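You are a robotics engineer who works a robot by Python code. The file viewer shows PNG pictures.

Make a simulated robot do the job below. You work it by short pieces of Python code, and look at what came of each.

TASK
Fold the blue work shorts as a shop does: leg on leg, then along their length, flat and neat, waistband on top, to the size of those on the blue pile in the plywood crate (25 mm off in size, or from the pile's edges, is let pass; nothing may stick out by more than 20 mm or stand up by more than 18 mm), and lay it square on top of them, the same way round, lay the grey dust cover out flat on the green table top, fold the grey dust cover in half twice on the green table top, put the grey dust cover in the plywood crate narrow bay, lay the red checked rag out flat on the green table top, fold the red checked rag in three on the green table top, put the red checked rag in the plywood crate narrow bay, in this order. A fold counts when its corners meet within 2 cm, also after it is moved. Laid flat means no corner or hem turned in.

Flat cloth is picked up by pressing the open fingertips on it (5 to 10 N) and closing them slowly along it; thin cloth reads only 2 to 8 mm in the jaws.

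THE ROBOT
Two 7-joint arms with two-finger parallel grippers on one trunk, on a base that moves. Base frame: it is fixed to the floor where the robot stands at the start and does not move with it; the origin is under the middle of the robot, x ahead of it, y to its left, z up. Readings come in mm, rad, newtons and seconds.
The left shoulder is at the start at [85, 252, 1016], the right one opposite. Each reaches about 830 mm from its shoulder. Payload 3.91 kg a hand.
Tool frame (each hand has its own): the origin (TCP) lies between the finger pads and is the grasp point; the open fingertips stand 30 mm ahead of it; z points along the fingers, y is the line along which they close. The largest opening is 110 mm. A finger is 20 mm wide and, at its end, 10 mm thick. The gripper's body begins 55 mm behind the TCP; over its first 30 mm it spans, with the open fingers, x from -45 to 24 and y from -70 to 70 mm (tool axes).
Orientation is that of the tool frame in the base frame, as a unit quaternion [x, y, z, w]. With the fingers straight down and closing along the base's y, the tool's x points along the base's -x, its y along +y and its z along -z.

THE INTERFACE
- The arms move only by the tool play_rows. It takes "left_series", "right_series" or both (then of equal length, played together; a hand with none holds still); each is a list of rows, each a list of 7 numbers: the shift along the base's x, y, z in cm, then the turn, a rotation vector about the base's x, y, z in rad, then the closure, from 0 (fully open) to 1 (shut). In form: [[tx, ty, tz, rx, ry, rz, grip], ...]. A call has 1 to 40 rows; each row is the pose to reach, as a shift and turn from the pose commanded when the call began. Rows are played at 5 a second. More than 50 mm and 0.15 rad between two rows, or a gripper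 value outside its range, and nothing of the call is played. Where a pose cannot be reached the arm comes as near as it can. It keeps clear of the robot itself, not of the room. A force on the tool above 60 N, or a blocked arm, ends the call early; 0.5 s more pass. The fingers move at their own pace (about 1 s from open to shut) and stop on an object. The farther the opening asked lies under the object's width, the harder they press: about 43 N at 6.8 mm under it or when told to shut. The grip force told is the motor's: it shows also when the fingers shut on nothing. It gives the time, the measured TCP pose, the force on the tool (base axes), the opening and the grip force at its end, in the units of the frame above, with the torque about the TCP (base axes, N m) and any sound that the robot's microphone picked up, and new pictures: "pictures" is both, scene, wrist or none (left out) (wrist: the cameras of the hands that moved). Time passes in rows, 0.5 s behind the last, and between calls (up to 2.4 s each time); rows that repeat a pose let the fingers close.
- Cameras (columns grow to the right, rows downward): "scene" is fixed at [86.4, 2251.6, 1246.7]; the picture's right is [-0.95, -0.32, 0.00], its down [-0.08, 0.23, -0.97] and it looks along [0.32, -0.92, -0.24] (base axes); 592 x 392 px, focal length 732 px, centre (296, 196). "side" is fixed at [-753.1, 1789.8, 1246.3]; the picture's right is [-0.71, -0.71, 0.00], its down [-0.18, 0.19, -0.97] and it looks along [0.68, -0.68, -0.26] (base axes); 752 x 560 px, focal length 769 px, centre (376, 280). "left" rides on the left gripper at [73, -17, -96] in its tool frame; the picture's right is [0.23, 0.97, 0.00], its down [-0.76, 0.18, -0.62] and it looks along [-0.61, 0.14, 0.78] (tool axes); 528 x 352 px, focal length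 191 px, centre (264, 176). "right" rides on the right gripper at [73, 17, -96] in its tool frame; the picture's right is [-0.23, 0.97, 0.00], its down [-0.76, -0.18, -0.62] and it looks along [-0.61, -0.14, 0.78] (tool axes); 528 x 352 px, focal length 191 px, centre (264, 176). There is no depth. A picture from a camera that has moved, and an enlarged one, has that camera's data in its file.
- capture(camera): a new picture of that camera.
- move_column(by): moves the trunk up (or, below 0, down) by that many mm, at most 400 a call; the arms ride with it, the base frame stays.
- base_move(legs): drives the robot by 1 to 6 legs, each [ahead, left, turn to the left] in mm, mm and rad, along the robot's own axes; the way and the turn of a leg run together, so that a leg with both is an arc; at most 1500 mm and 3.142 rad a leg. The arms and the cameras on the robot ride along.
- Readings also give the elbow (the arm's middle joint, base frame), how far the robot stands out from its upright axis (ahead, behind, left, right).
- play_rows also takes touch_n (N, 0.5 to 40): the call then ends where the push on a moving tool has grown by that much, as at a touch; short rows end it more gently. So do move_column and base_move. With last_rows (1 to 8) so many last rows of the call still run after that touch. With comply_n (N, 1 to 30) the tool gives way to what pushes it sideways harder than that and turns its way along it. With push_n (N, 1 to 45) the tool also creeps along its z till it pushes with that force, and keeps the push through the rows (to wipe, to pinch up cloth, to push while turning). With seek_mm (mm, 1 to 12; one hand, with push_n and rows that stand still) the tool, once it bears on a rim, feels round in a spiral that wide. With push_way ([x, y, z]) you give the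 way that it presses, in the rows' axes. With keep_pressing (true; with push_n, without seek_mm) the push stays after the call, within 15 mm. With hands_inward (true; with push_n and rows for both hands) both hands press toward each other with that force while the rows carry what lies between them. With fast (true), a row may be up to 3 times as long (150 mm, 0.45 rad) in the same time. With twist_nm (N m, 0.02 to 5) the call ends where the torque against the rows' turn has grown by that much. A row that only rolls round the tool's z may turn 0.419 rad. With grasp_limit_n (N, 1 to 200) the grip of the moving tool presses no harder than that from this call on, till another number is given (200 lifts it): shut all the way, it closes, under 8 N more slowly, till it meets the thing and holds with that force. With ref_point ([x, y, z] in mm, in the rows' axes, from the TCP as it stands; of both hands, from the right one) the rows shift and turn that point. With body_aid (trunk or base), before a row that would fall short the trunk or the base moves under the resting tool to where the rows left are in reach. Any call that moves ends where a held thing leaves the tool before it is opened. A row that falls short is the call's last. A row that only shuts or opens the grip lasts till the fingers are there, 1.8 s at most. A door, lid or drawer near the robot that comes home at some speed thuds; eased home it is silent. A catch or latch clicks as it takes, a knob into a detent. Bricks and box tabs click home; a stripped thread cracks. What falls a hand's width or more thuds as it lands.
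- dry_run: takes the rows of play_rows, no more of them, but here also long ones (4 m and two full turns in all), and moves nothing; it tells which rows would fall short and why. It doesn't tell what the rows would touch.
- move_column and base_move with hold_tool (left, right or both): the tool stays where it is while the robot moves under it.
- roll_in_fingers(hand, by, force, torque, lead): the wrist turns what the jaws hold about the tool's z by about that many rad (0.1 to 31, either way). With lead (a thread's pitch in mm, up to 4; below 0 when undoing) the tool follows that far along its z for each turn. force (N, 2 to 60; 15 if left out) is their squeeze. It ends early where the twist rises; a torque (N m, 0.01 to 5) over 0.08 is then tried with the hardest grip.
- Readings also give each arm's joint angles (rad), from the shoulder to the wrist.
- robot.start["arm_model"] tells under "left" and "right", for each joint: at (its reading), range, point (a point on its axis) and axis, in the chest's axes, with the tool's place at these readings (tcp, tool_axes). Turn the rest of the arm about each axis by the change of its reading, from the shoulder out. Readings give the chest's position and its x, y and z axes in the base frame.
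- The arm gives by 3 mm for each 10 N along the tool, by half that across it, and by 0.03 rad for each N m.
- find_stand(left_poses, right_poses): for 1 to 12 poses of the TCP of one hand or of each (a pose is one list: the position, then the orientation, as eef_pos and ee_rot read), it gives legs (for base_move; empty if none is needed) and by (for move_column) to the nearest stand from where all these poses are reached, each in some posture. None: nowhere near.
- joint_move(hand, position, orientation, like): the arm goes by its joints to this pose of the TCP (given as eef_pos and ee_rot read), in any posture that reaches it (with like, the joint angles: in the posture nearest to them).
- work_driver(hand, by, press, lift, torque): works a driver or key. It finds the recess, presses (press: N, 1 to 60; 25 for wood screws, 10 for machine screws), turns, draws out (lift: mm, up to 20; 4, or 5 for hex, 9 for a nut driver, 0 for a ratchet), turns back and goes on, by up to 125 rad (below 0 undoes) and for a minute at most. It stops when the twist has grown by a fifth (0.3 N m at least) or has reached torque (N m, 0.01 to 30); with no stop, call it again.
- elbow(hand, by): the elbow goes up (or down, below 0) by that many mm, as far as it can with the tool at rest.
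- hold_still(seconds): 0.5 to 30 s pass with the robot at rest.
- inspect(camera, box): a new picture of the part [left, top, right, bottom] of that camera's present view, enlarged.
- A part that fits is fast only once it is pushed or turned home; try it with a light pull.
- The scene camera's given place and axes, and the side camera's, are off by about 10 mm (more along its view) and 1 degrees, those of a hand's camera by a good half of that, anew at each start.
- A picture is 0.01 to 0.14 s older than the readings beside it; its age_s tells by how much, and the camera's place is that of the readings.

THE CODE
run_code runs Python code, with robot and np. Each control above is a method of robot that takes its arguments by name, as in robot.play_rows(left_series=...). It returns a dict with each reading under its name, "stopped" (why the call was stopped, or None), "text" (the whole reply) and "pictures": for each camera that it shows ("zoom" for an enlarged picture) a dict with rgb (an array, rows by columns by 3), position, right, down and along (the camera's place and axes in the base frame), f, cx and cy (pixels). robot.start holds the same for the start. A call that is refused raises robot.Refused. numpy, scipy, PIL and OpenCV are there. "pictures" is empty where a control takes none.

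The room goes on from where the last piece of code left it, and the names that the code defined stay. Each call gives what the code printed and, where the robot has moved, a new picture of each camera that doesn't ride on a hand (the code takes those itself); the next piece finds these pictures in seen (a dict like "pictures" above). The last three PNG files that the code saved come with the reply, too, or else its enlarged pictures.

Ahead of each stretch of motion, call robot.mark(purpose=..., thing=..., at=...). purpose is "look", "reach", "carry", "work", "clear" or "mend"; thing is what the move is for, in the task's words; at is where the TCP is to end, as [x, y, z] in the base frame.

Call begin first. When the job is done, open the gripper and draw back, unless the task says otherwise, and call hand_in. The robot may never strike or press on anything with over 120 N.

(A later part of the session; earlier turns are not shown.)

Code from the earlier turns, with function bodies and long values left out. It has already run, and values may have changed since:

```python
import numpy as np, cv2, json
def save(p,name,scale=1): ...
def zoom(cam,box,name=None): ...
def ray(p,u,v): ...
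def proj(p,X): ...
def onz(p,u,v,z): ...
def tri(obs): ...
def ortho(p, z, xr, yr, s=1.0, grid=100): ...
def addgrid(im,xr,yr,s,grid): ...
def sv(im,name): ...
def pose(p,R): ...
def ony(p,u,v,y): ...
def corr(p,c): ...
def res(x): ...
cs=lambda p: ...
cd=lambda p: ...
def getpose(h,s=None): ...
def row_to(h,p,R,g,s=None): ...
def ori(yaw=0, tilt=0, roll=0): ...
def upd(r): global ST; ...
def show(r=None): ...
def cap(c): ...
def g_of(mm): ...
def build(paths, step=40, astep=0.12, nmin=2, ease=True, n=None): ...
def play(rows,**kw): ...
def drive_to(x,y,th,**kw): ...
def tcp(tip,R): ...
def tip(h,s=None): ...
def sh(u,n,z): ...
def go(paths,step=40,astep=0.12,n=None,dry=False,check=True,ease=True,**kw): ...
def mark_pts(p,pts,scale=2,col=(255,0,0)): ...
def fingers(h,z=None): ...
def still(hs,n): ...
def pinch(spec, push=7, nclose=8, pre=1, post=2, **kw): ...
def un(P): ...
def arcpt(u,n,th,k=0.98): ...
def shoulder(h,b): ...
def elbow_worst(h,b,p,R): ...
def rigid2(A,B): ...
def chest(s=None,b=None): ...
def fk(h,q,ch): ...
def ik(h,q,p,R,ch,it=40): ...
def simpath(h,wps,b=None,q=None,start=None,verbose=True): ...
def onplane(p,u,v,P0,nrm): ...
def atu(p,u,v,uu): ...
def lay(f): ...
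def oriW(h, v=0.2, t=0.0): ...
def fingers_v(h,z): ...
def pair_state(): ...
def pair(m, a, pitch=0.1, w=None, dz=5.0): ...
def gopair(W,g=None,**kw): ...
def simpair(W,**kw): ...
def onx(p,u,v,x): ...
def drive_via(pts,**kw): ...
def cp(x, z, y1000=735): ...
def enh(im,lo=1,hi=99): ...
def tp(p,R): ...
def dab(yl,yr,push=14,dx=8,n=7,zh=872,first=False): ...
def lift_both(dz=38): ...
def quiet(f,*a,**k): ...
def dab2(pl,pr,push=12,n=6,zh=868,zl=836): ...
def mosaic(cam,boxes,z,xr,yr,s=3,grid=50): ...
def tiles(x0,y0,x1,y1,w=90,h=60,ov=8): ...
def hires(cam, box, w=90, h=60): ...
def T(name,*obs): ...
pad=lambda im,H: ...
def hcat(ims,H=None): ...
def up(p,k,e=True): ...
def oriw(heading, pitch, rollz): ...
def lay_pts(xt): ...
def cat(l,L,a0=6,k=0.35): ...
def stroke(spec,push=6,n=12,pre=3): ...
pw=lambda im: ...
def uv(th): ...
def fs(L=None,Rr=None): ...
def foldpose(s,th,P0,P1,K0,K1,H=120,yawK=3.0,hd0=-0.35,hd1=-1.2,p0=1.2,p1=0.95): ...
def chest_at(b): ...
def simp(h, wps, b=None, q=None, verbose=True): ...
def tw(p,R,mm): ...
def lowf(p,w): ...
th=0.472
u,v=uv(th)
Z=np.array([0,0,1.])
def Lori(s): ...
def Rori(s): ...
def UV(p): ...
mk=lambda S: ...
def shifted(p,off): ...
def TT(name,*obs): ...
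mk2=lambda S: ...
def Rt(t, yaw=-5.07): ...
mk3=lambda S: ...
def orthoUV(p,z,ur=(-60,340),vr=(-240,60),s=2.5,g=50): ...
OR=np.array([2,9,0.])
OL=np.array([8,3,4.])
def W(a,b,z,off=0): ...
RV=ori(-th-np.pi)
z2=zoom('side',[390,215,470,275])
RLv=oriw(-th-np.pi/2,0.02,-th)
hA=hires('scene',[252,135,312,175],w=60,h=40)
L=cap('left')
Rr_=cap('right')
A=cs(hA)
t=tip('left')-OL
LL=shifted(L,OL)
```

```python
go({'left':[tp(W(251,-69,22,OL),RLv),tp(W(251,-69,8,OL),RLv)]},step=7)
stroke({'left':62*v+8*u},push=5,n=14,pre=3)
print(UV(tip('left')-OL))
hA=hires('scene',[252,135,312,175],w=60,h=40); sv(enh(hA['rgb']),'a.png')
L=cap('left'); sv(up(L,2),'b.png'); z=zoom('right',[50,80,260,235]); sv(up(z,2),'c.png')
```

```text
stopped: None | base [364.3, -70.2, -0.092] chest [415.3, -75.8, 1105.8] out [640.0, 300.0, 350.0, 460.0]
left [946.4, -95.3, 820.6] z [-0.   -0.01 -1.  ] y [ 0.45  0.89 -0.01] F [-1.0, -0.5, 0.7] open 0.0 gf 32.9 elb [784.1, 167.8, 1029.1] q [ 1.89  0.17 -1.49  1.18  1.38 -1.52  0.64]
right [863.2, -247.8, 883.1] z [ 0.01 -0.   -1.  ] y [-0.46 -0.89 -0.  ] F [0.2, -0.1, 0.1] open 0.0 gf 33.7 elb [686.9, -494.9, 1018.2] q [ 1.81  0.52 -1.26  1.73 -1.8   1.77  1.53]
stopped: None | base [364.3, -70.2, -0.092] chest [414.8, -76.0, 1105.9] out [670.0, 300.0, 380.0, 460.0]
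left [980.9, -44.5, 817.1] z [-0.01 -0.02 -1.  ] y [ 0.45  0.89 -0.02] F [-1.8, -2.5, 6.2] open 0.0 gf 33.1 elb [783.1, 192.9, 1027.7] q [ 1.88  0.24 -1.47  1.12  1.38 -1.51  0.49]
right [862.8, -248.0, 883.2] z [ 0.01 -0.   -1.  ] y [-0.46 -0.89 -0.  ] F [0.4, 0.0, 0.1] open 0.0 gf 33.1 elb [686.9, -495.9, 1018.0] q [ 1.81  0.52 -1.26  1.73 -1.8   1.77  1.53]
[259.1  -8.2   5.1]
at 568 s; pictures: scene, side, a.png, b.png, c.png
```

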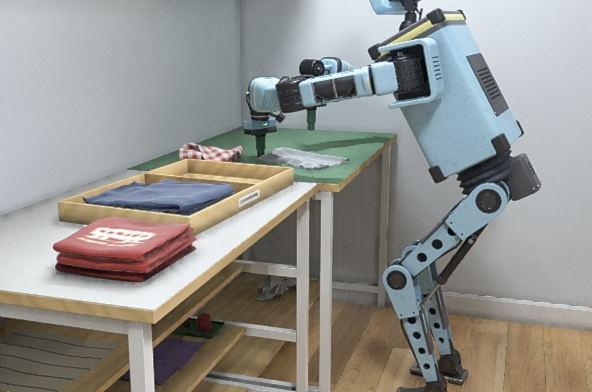

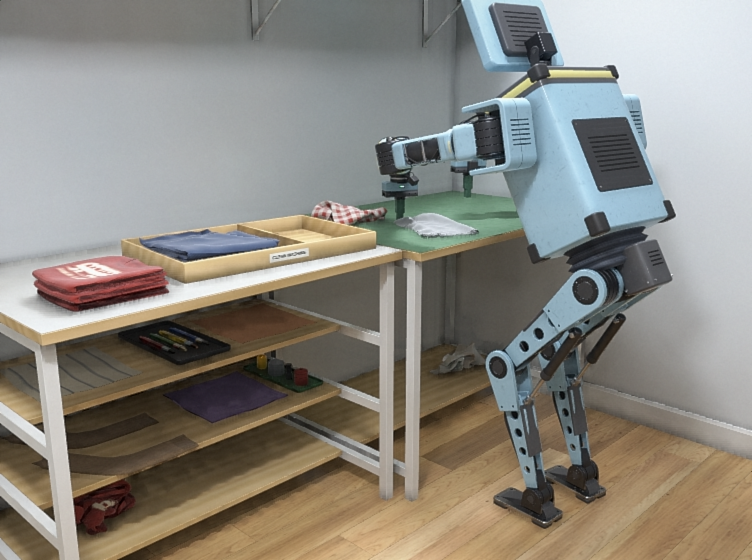

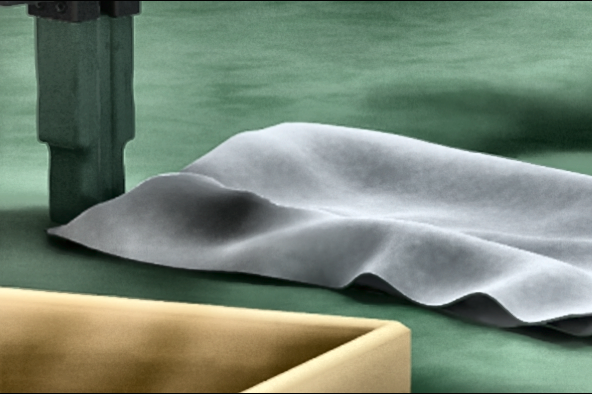

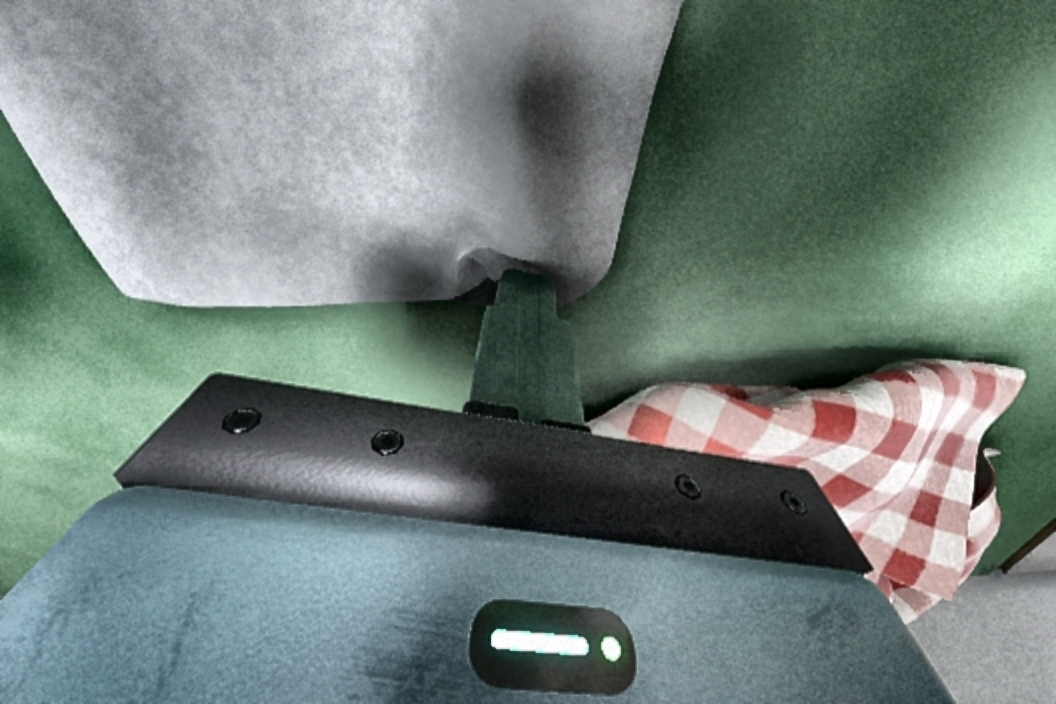

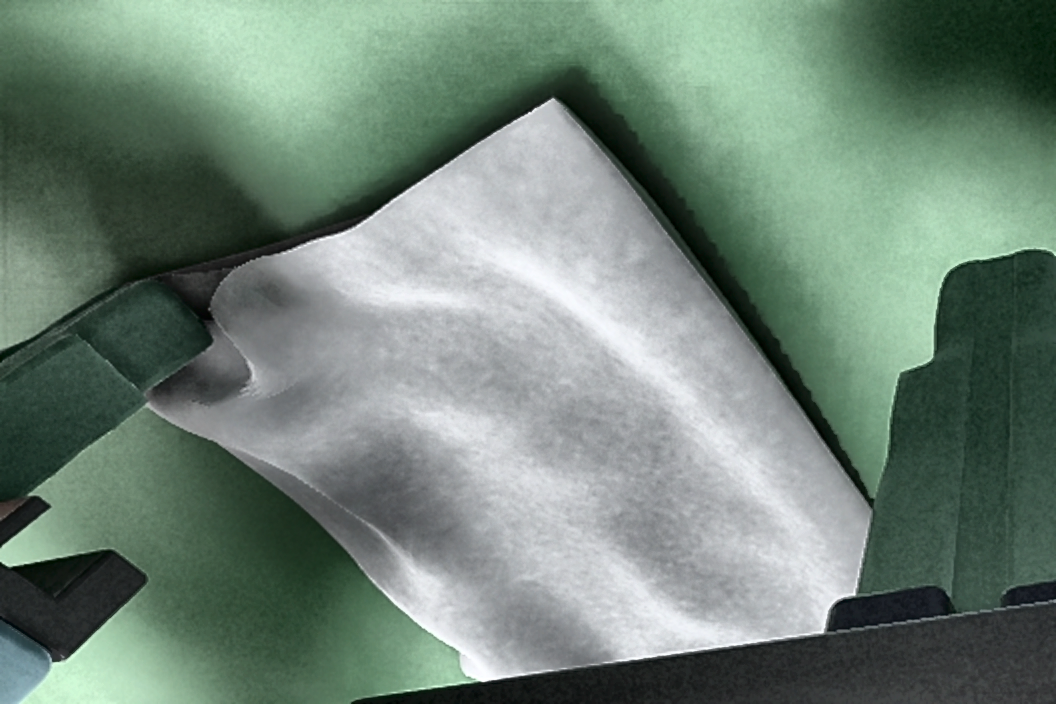

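```python
z=zoom('right',[65,125,125,180]); z1=zoom('scene',[250,142,286,168]); z2=zoom('side',[384,200,429,234]); zl=zoom('left',[205,105,325,165])
sv(hcat([up(z,1.45),up(zl,1.45)]),'a.png'); sv(hcat([up(z1,1.3),up(z2,1)]),'b.png')
```

```text
at 568 s; pictures: a.png, b.png
```

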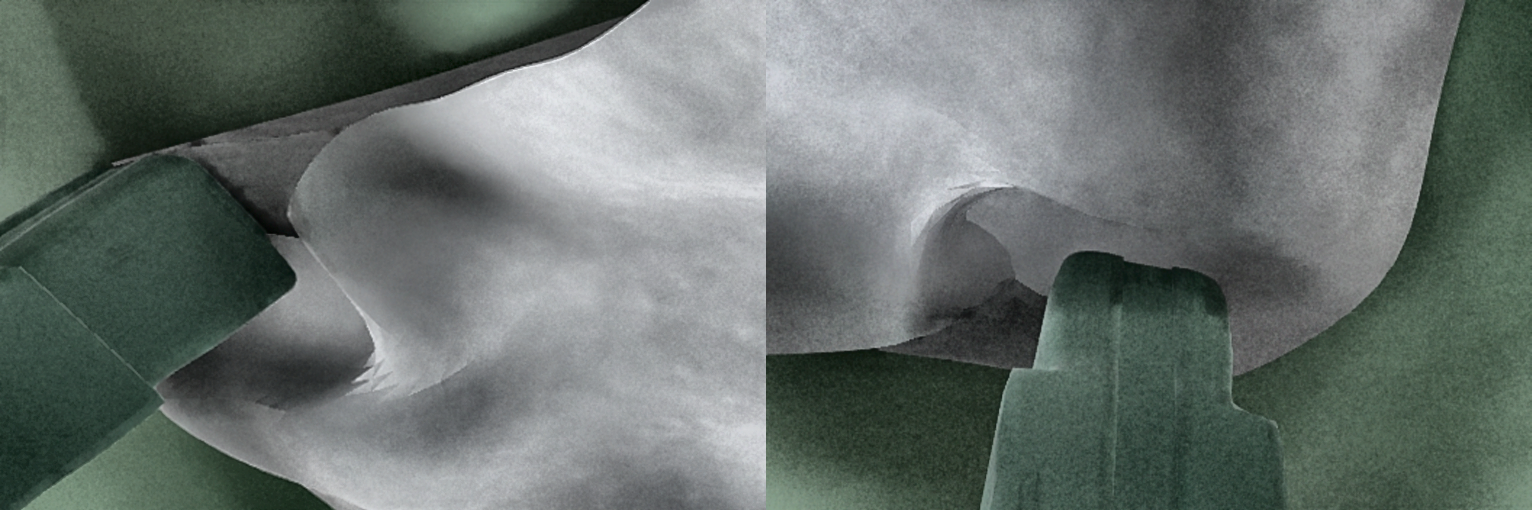

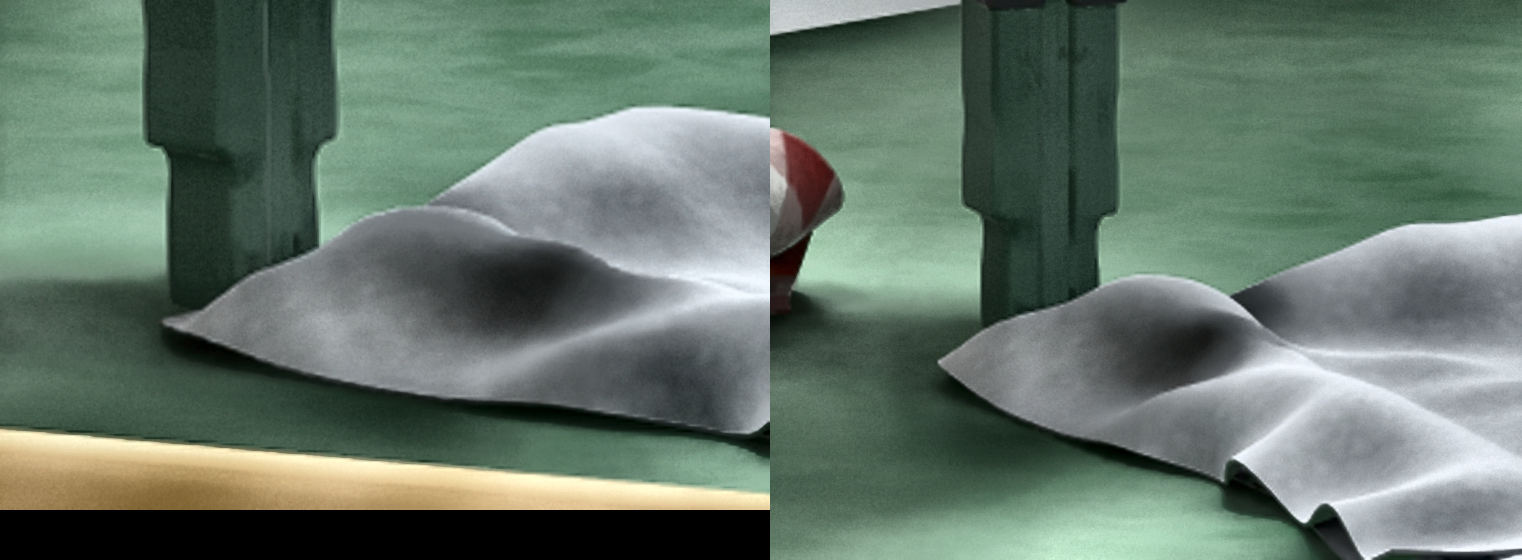

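```python
RVb=oriw(-th+np.pi/2,0.42,-th-np.pi)
w=[tp(W(256,-140,62,OR),RVb),tp(W(256,-95,42,OR),RVb),tp(W(256,-90,14,OR),RVb)]
if go({'right':w},step=20,dry=True):
    go({'right':w},step=20)
    stroke({'right':-44*v+4*u},push=6.5,n=14,pre=4)
    print(UV(tip('right')-OR))
    hA=hires('scene',[252,135,332,180],w=60,h=40); sv(enh(hA['rgb']),'a.png')
    L=cap('left'); sv(up(L,2),'b.png'); Rr_=cap('right'); sv(up(Rr_,2),'c.png')
```

```text
DRY 10 every row is in reach
stopped: None | base [364.3, -70.2, -0.092] chest [414.9, -76.0, 1105.8] out [670.0, 300.0, 380.0, 400.0]
left [981.1, -44.3, 817.1] z [-0.01 -0.02 -1.  ] y [ 0.45  0.89 -0.02] F [-1.6, -2.3, 5.9] open 0.0 gf 33.6 elb [783.1, 192.9, 1027.7] q [ 1.88  0.24 -1.47  1.11  1.38 -1.51  0.49]
right [929.7, -121.5, 819.4] z [ 0.18  0.36 -0.91] y [-0.42 -0.81 -0.41] F [0.0, -0.4, 0.3] open 0.0 gf 33.6 elb [698.1, -425.1, 961.0] q [ 1.64  0.29 -1.22  1.46 -1.97  1.31  1.43]
stopped: None | base [364.3, -70.2, -0.092] chest [414.3, -75.6, 1106.0] out [670.0, 300.0, 380.0, 440.0]
left [980.8, -44.1, 817.1] z [-0.01 -0.02 -1.  ] y [ 0.45  0.89 -0.02] F [-1.5, -2.9, 5.8] open 0.0 gf 33.3 elb [783.1, 192.9, 1027.7] q [ 1.88  0.24 -1.47  1.11  1.38 -1.51  0.49]
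right [913.8, -159.9, 812.0] z [ 0.18  0.37 -0.91] y [-0.41 -0.81 -0.42] F [1.2, 3.9, 6.3] open 0.0 gf 33.5 elb [678.9, -463.1, 954.0] q [ 1.59  0.41 -1.2   1.58 -1.96  1.29  1.41]
[ 259.6 -131.1    6.7]
at 574 s; pictures: scene, side, a.png, b.png, c.png
```

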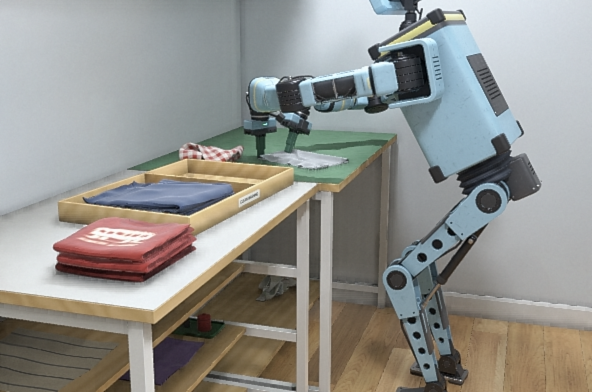

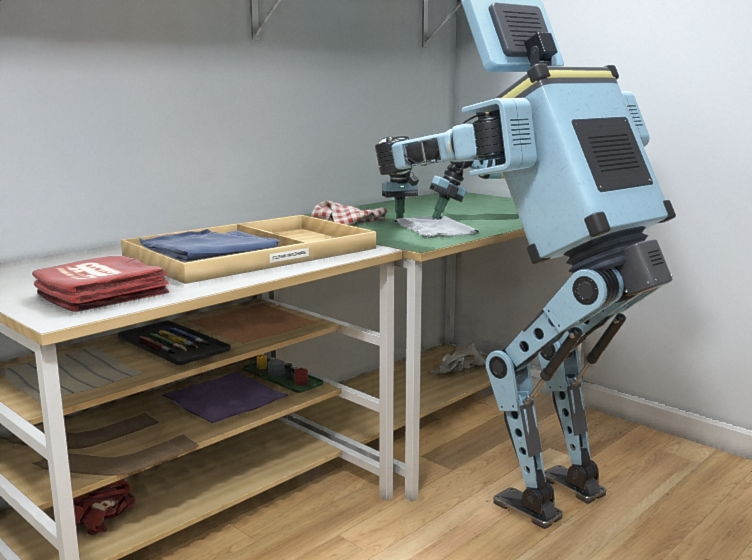

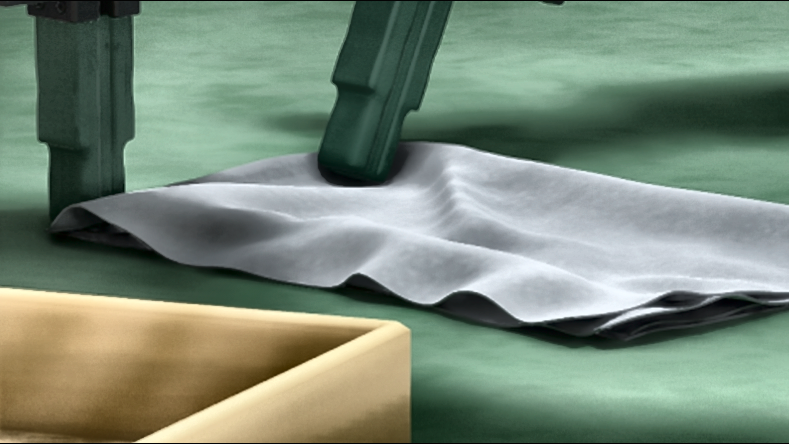

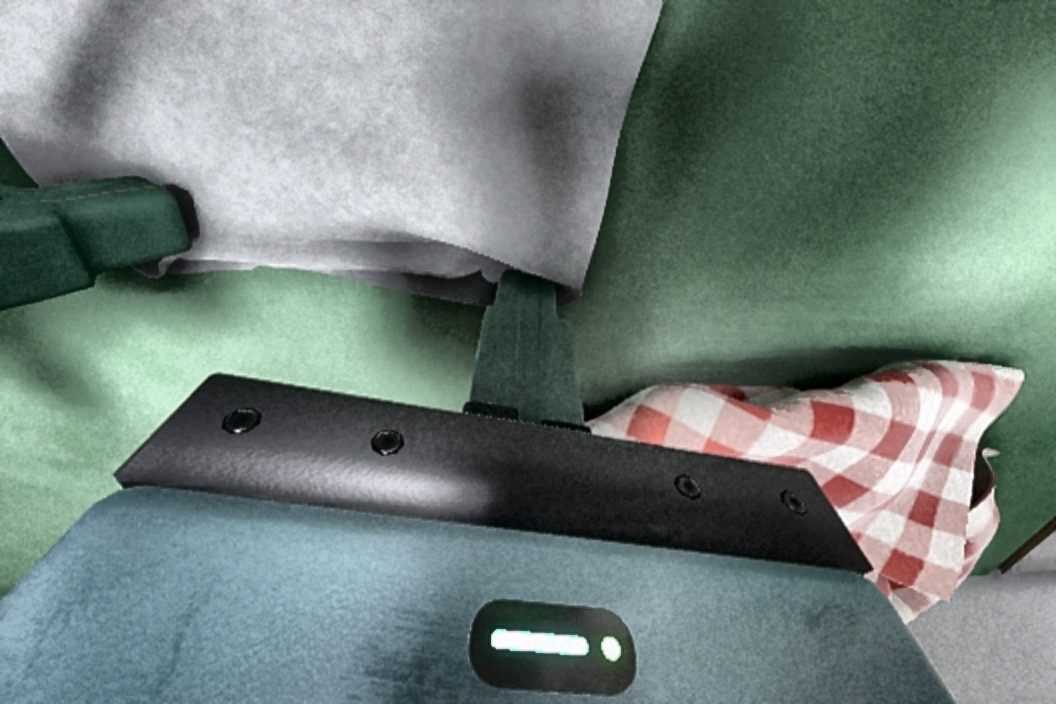

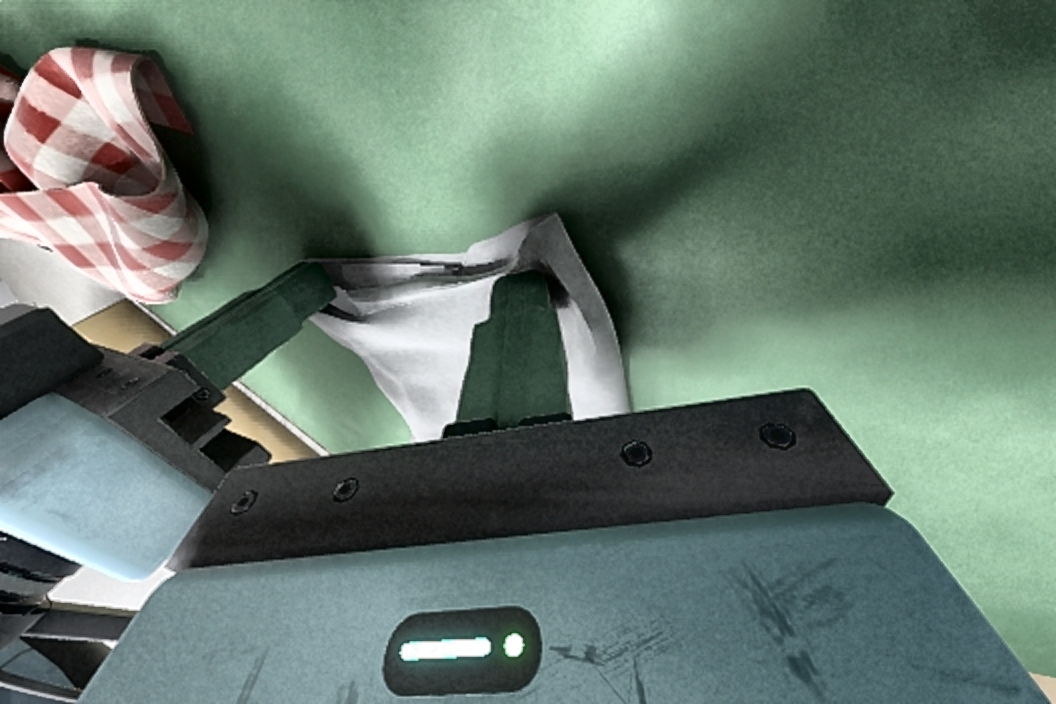

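```python
z=zoom('right',[130,90,330,200]); sv(up(z,2),'c.png')
l0,r0=tip('left'),tip('right')
go({'left':[tp(l0+20*Z-1*u,RLv),tp(W(215,-10,75,OL),RLv),tp(W(150,-40,110,OL),RLv)],'right':[tp(r0+20*Z,RVb),tp(W(258,-170,70,OR),oriw(-th+np.pi/2,0.25,-th-np.pi)),tp(W(255,-200,100,OR),RV)]},step=22)
hA=hires('scene',[250,138,350,180],w=60,h=40); sv(enh(hA['rgb']),'a.png')
hL=hires('left',[110,0,400,215],w=150,h=110); hR=hires('right',[90,60,330,235],w=130,h=90)
sv(hcat([orthoUV(shifted(hL,OL),785),orthoUV(shifted(hR,OR),785)]),'b.png')
```

```text
stopped: None | base [364.3, -70.2, -0.092] chest [415.2, -75.7, 1106.9] out [620.0, 300.0, 450.0, 420.0]
left [870.0, -22.0, 919.5] z [-0.01 -0.02 -1.  ] y [ 0.46  0.89 -0.02] F [-0.4, -0.3, 0.4] open 0.0 gf 33.5 elb [774.9, 270.9, 1066.1] q [ 1.97  0.48 -1.38  1.75  1.5  -1.71  0.87]
right [882.9, -209.9, 904.0] z [ 0.   -0.01 -1.  ] y [-0.46 -0.89  0.01] F [0.1, -0.2, 0.2] open 0.0 gf 33.4 elb [710.0, -458.0, 1037.0] q [ 1.88  0.39 -1.28  1.6  -1.77  1.78  1.54]
at 577 s; pictures: scene, side, c.png, a.png, b.png
```

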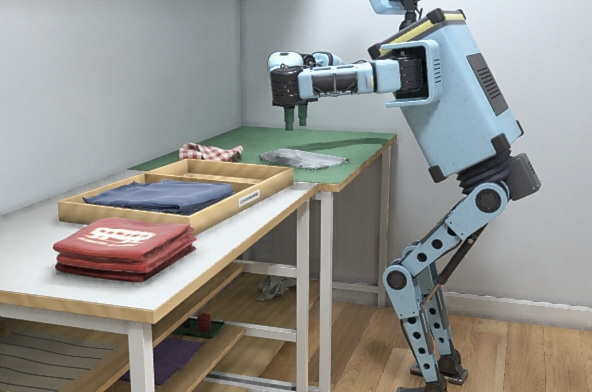

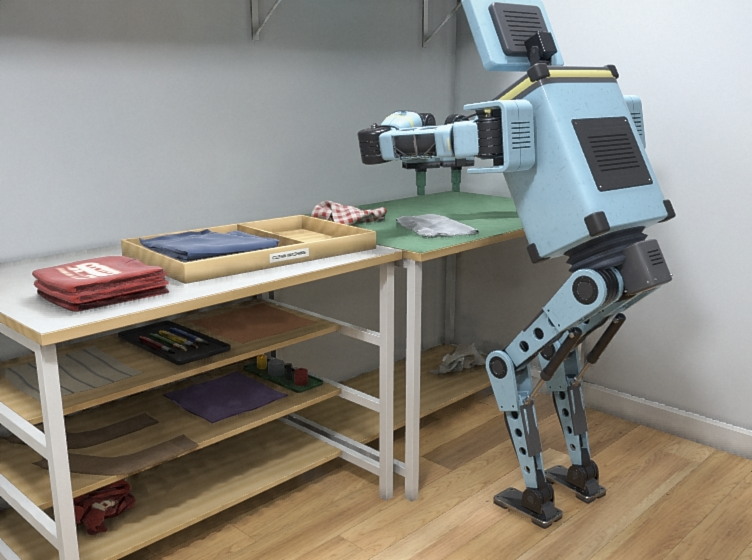

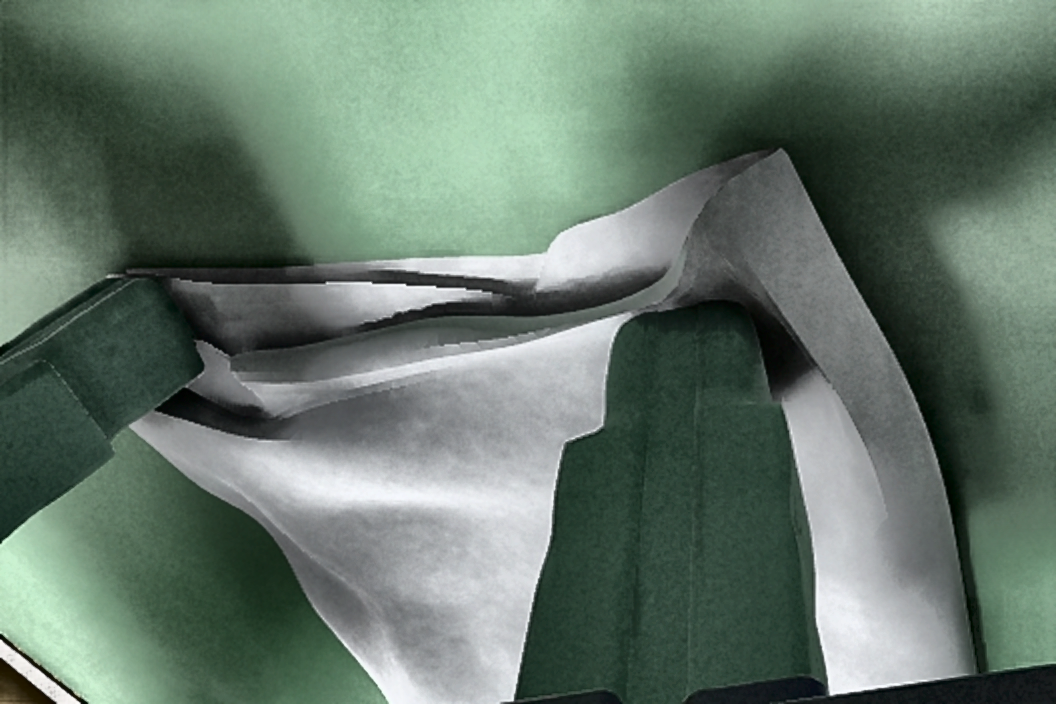

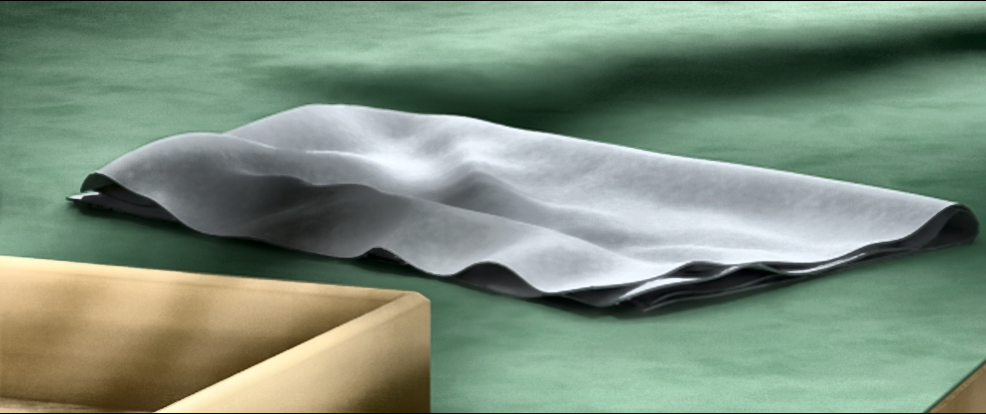

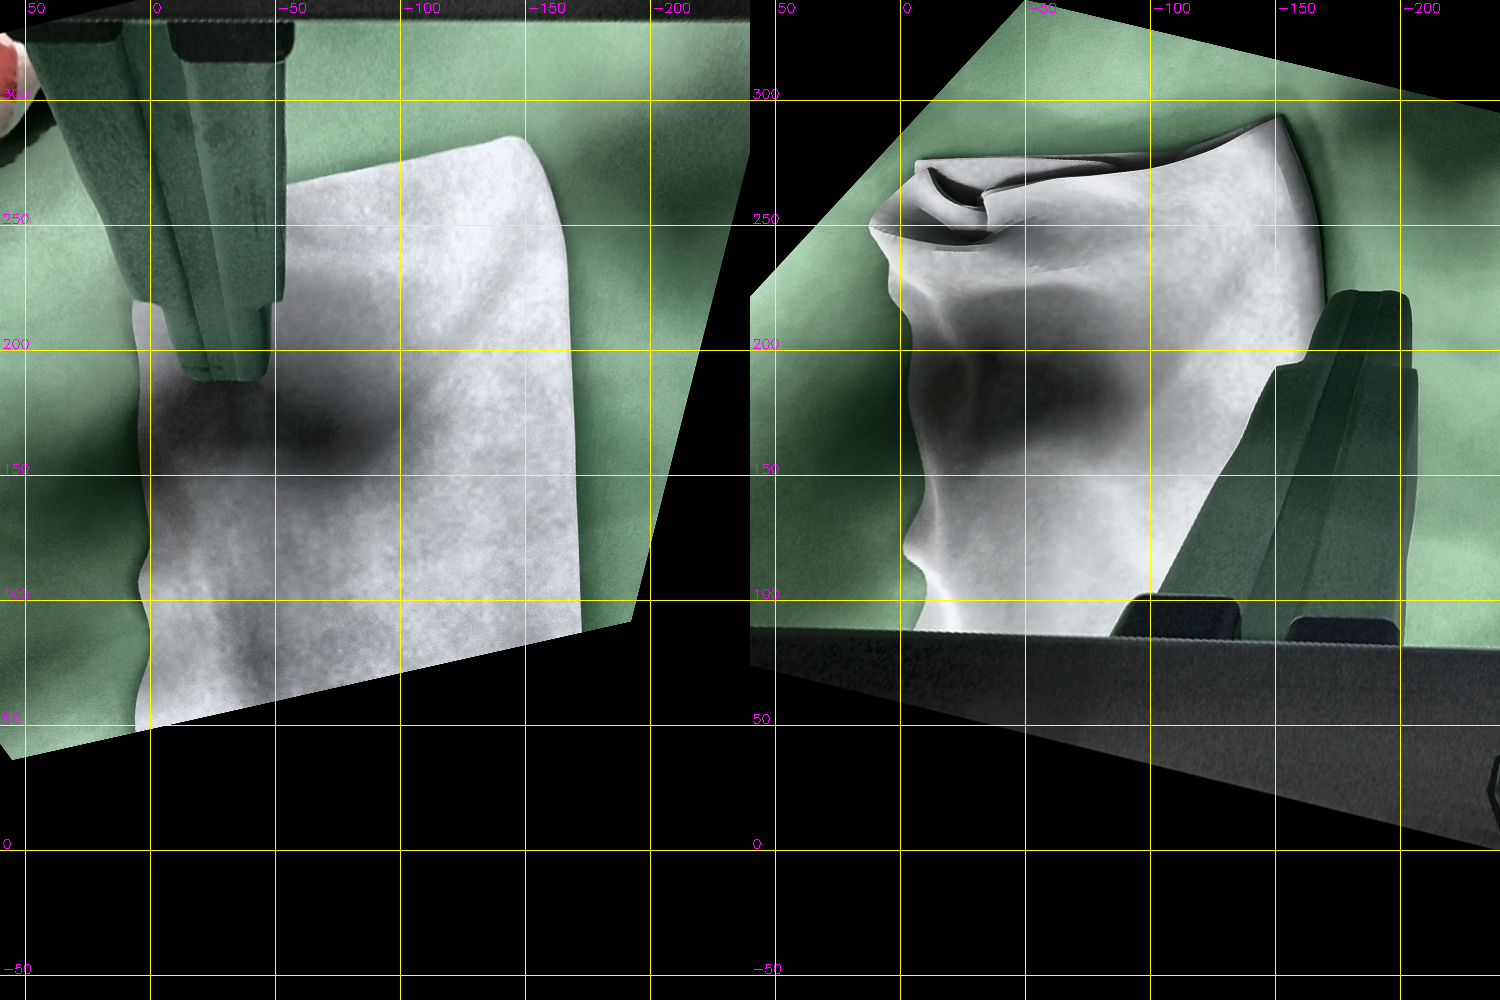

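```python
z1=zoom('scene',[295,156,331,178]); z2=zoom('side',[405,218,450,252]); sv(hcat([up(z1,1.3),up(z2,1)]),'a.png')
z3=zoom('side',[450,215,495,249]); z4=zoom('side',[388,205,433,239]); sv(hcat([up(z4,1),up(z3,1)]),'b.png')
```

```text
at 577 s; pictures: a.png, b.png
```

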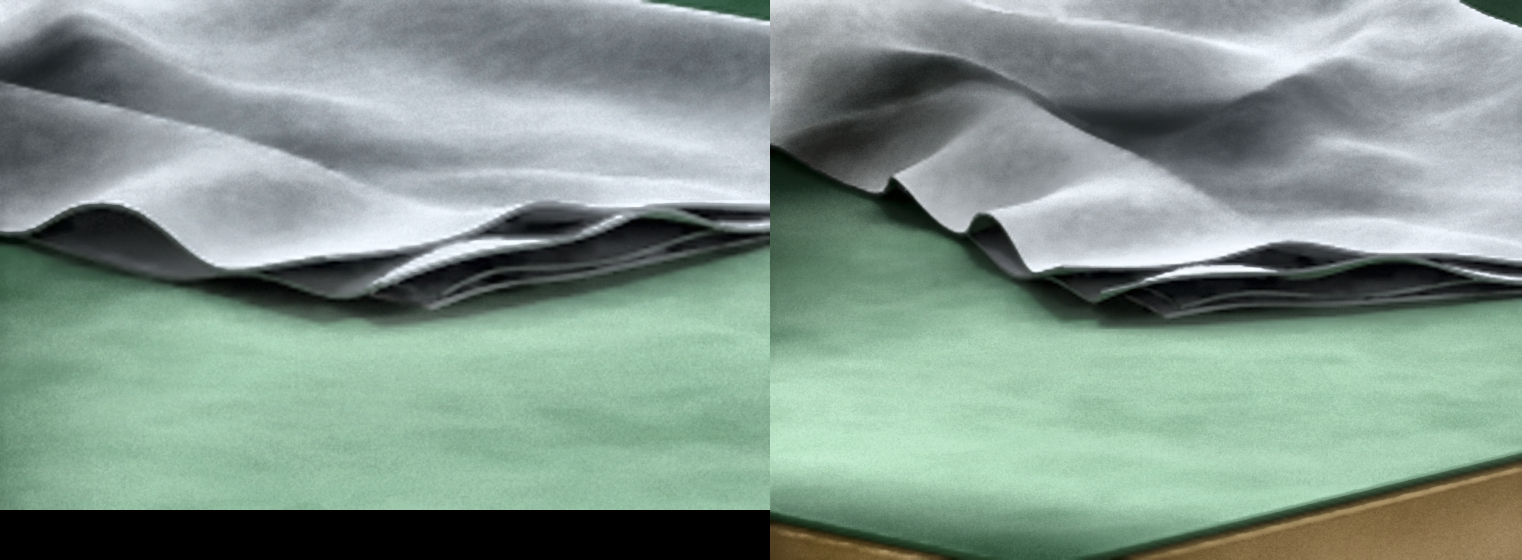

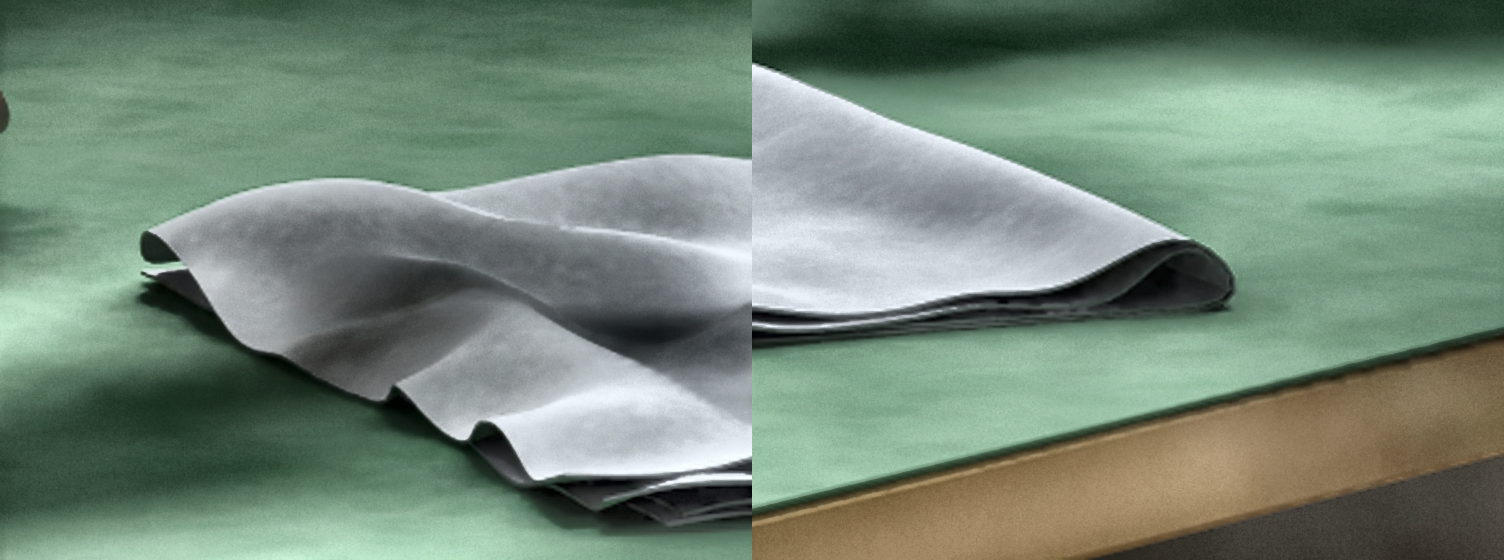

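```python
A=cs(z1);B=cd(z2)
TT('P1',(A,1.3,308,260),(B,1,1062-770,268)); TT('P2',(A,1.3,370,290),(B,1,1103-770,291)); TT('M1',(A,1.3,430,307),(B,1,1167-770,317)); TT('M2',(A,1.3,440,297),(B,1,1180-770,308))
print('fold near end',UV(onz(cd(z3),1235-752,288,785)))
```

```text
P1 [11.  10.3  9.2] [0.2, 0.2]
P2 [2.7 5.2 5.6] [0.3, 0.3]
M1 [ 2.2 -7.6  0.6] [0.3, 0.3]
M2 [  2.9 -10.4   1.8] [0.1, 0.1]
fold near end [  -5.4 -170.2    7. ]
at 577 s; pictures: none, as the robot has not moved
```

```python
drive_to(300,-70,-0.05)
RL0=ori(-th)
robot.mark(purpose='mend',thing='grey dust cover',at=[float(x) for x in W(32,-145,37,OL)])
wl=[tp(W(50,-85,55,OL),RL0),tp(W(33,-100,14,OL),RL0),tp(W(32,-108,7.5,OL),RL0)]
wr=[tp(W(240,-190,100,OR),RV),tp(W(245,-165,90,OR),RV),tp(W(245,-165,90,OR),RV)]
simp('left',[(w[0]-30*Z,w[1]) for w in wl])
go({'left':wl,'right':wr},step=22)
go({'left':[tp(W(30,-138,7.5,OL),RL0)]},step=4)
z1=zoom('scene',[295,156,331,178]); z2=zoom('side',[405,218,450,252]); sv(hcat([up(z1,1.3),up(z2,1)]),'a.png')
L=cap('left'); sv(up(L,2),'b.png'); print(UV(tip('left')-OL))
```

```text
stopped: None | base [297.0, -71.2, -0.057] chest [351.3, -72.8, 1106.8] out [620.0, 300.0, 450.0, 420.0]
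left [803.3, -0.4, 919.1] z [-0.01 -0.02 -1.  ] y [ 0.42  0.91 -0.02] F [-0.1, -0.3, 0.9] open 0.0 gf 33.5 elb [696.0, 288.3, 1065.0] q [ 1.97  0.48 -1.38  1.75  1.5  -1.71  0.87]
right [824.6, -188.6, 903.6] z [-0.   -0.01 -1.  ] y [-0.42 -0.91  0.01] F [0.0, -0.1, 0.1] open 0.0 gf 33.7 elb [661.1, -443.0, 1037.1] q [ 1.88  0.39 -1.28  1.59 -1.77  1.78  1.53]
  left q [ 1.81  0.44 -1.52  1.92  1.31 -1.59  1.05] margin 0.33 j6 err 0 elbow [ 690.  275. 1010.] min y 275 z 1010
stopped: None | base [296.8, -71.2, -0.056] chest [350.5, -73.0, 1106.3] out [690.0, 300.0, 430.0, 380.0]
left [732.6, -30.2, 819.9] z [ 0. -0. -1.] y [0.45 0.89 0.  ] F [-0.6, -0.5, 0.4] open 0.0 gf 33.4 elb [689.0, 276.2, 1010.0] q [ 1.81  0.44 -1.52  1.92  1.3  -1.6   1.06]
right [890.0, -172.1, 898.4] z [-0.  0. -1.] y [-0.46 -0.89 -0.  ] F [0.2, -0.4, 0.3] open 0.0 gf 33.3 elb [678.0, -392.1, 1047.0] q [ 1.92  0.23 -1.3   1.23 -1.81  1.73  1.37]
stopped: None | base [296.8, -71.2, -0.056] chest [350.5, -73.0, 1106.2] out [690.0, 300.0, 400.0, 380.0]
left [717.4, -56.9, 819.7] z [ 0. -0. -1.] y [0.45 0.89 0.  ] F [-0.2, -0.7, 0.4] open 0.0 gf 33.2 elb [694.9, 251.2, 1004.9] q [ 1.8   0.36 -1.52  1.91  1.29 -1.61  1.12]
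right [890.1, -172.0, 898.5] z [-0.  0. -1.] y [-0.46 -0.89  0.  ] F [0.1, -0.2, 0.3] open 0.0 gf 33.0 elb [678.0, -392.1, 1047.0] q [ 1.92  0.23 -1.3   1.23 -1.81  1.73  1.37]
[  30.1 -138.5    7.7]
at 582 s; pictures: scene, side, a.png, b.png
```

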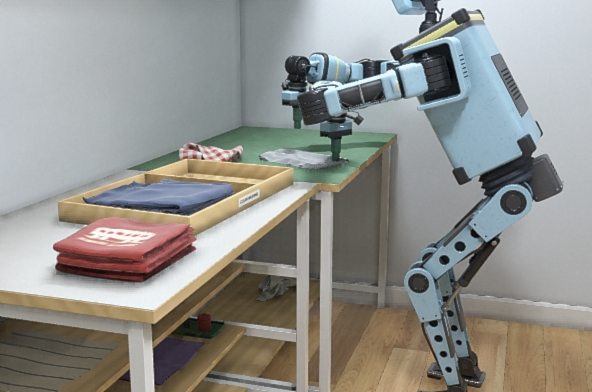

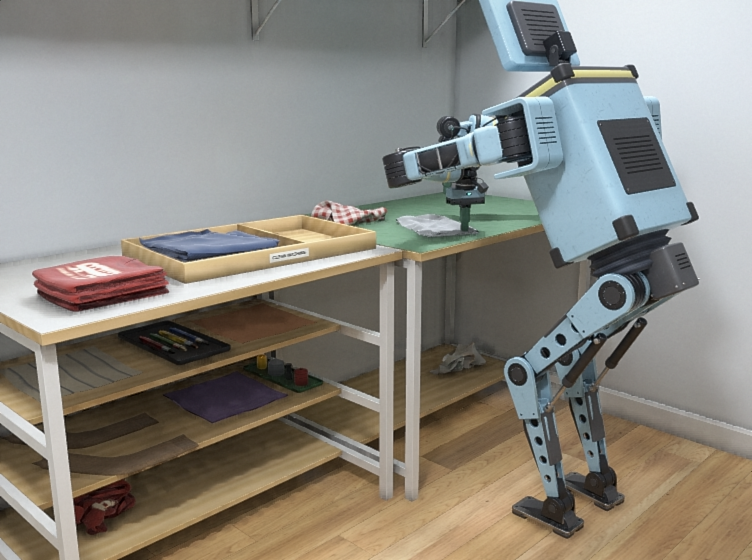

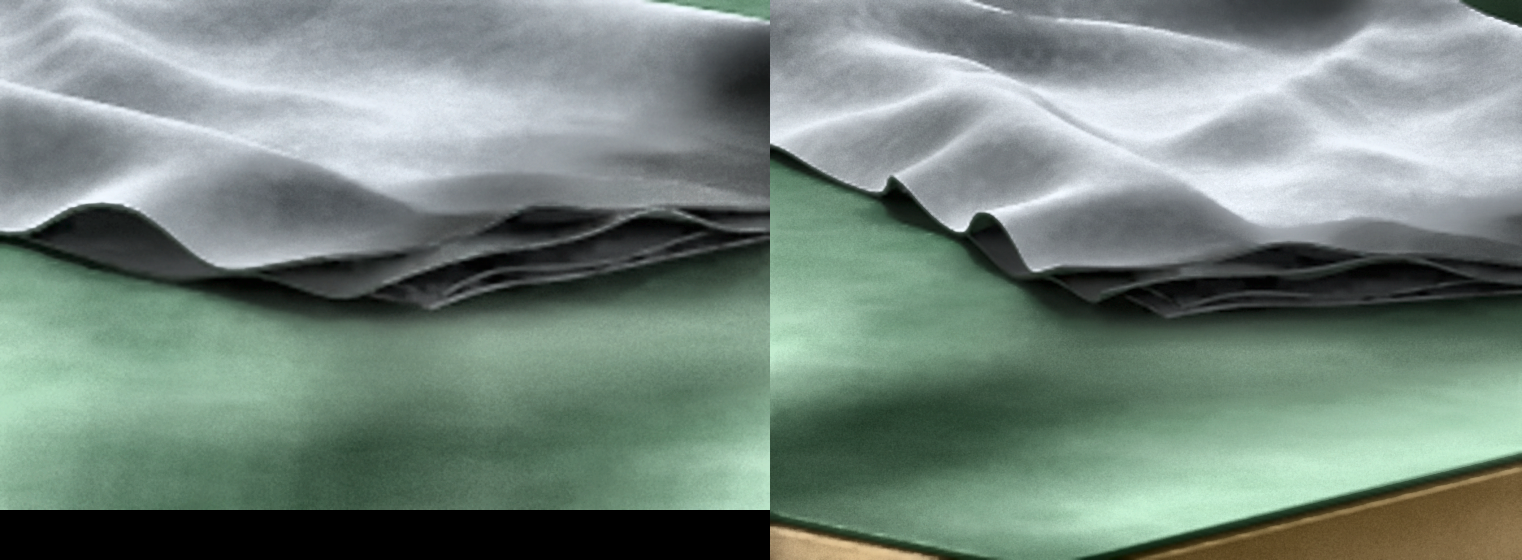

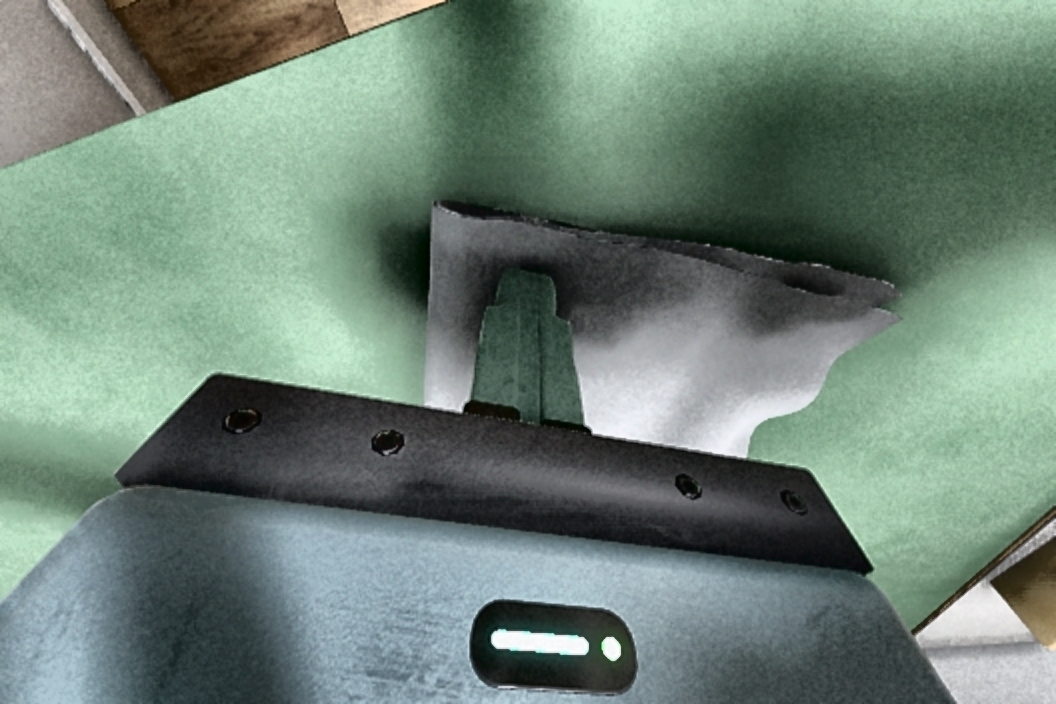

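```python
stroke({'left':-16*v-4*u},push=5,n=7,pre=3)
z1=zoom('scene',[295,156,331,178]); z2=zoom('side',[405,218,450,252]); sv(hcat([up(z1,1.3),up(z2,1)]),'a.png')
zl=zoom('left',[200,70,470,250]); sv(up(zl,2),'b.png'); print(UV(tip('left')-OL))
```

```text
stopped: None | base [296.8, -71.2, -0.057] chest [350.5, -72.9, 1106.2] out [690.0, 300.0, 390.0, 380.0]
left [707.2, -69.2, 816.2] z [ 0. -0. -1.] y [0.45 0.89 0.  ] F [1.5, 0.2, 3.7] open 0.0 gf 33.7 elb [695.8, 238.9, 999.9] q [ 1.79  0.33 -1.52  1.92  1.28 -1.62  1.16]
right [890.1, -171.9, 898.5] z [-0.  0. -1.] y [-0.46 -0.89  0.  ] F [0.1, -0.3, 0.2] open 0.0 gf 32.8 elb [678.0, -392.1, 1047.0] q [ 1.92  0.23 -1.3   1.23 -1.81  1.73  1.37]
[  26.6 -154.1    4.2]
at 585 s; pictures: scene, side, a.png, b.png
```

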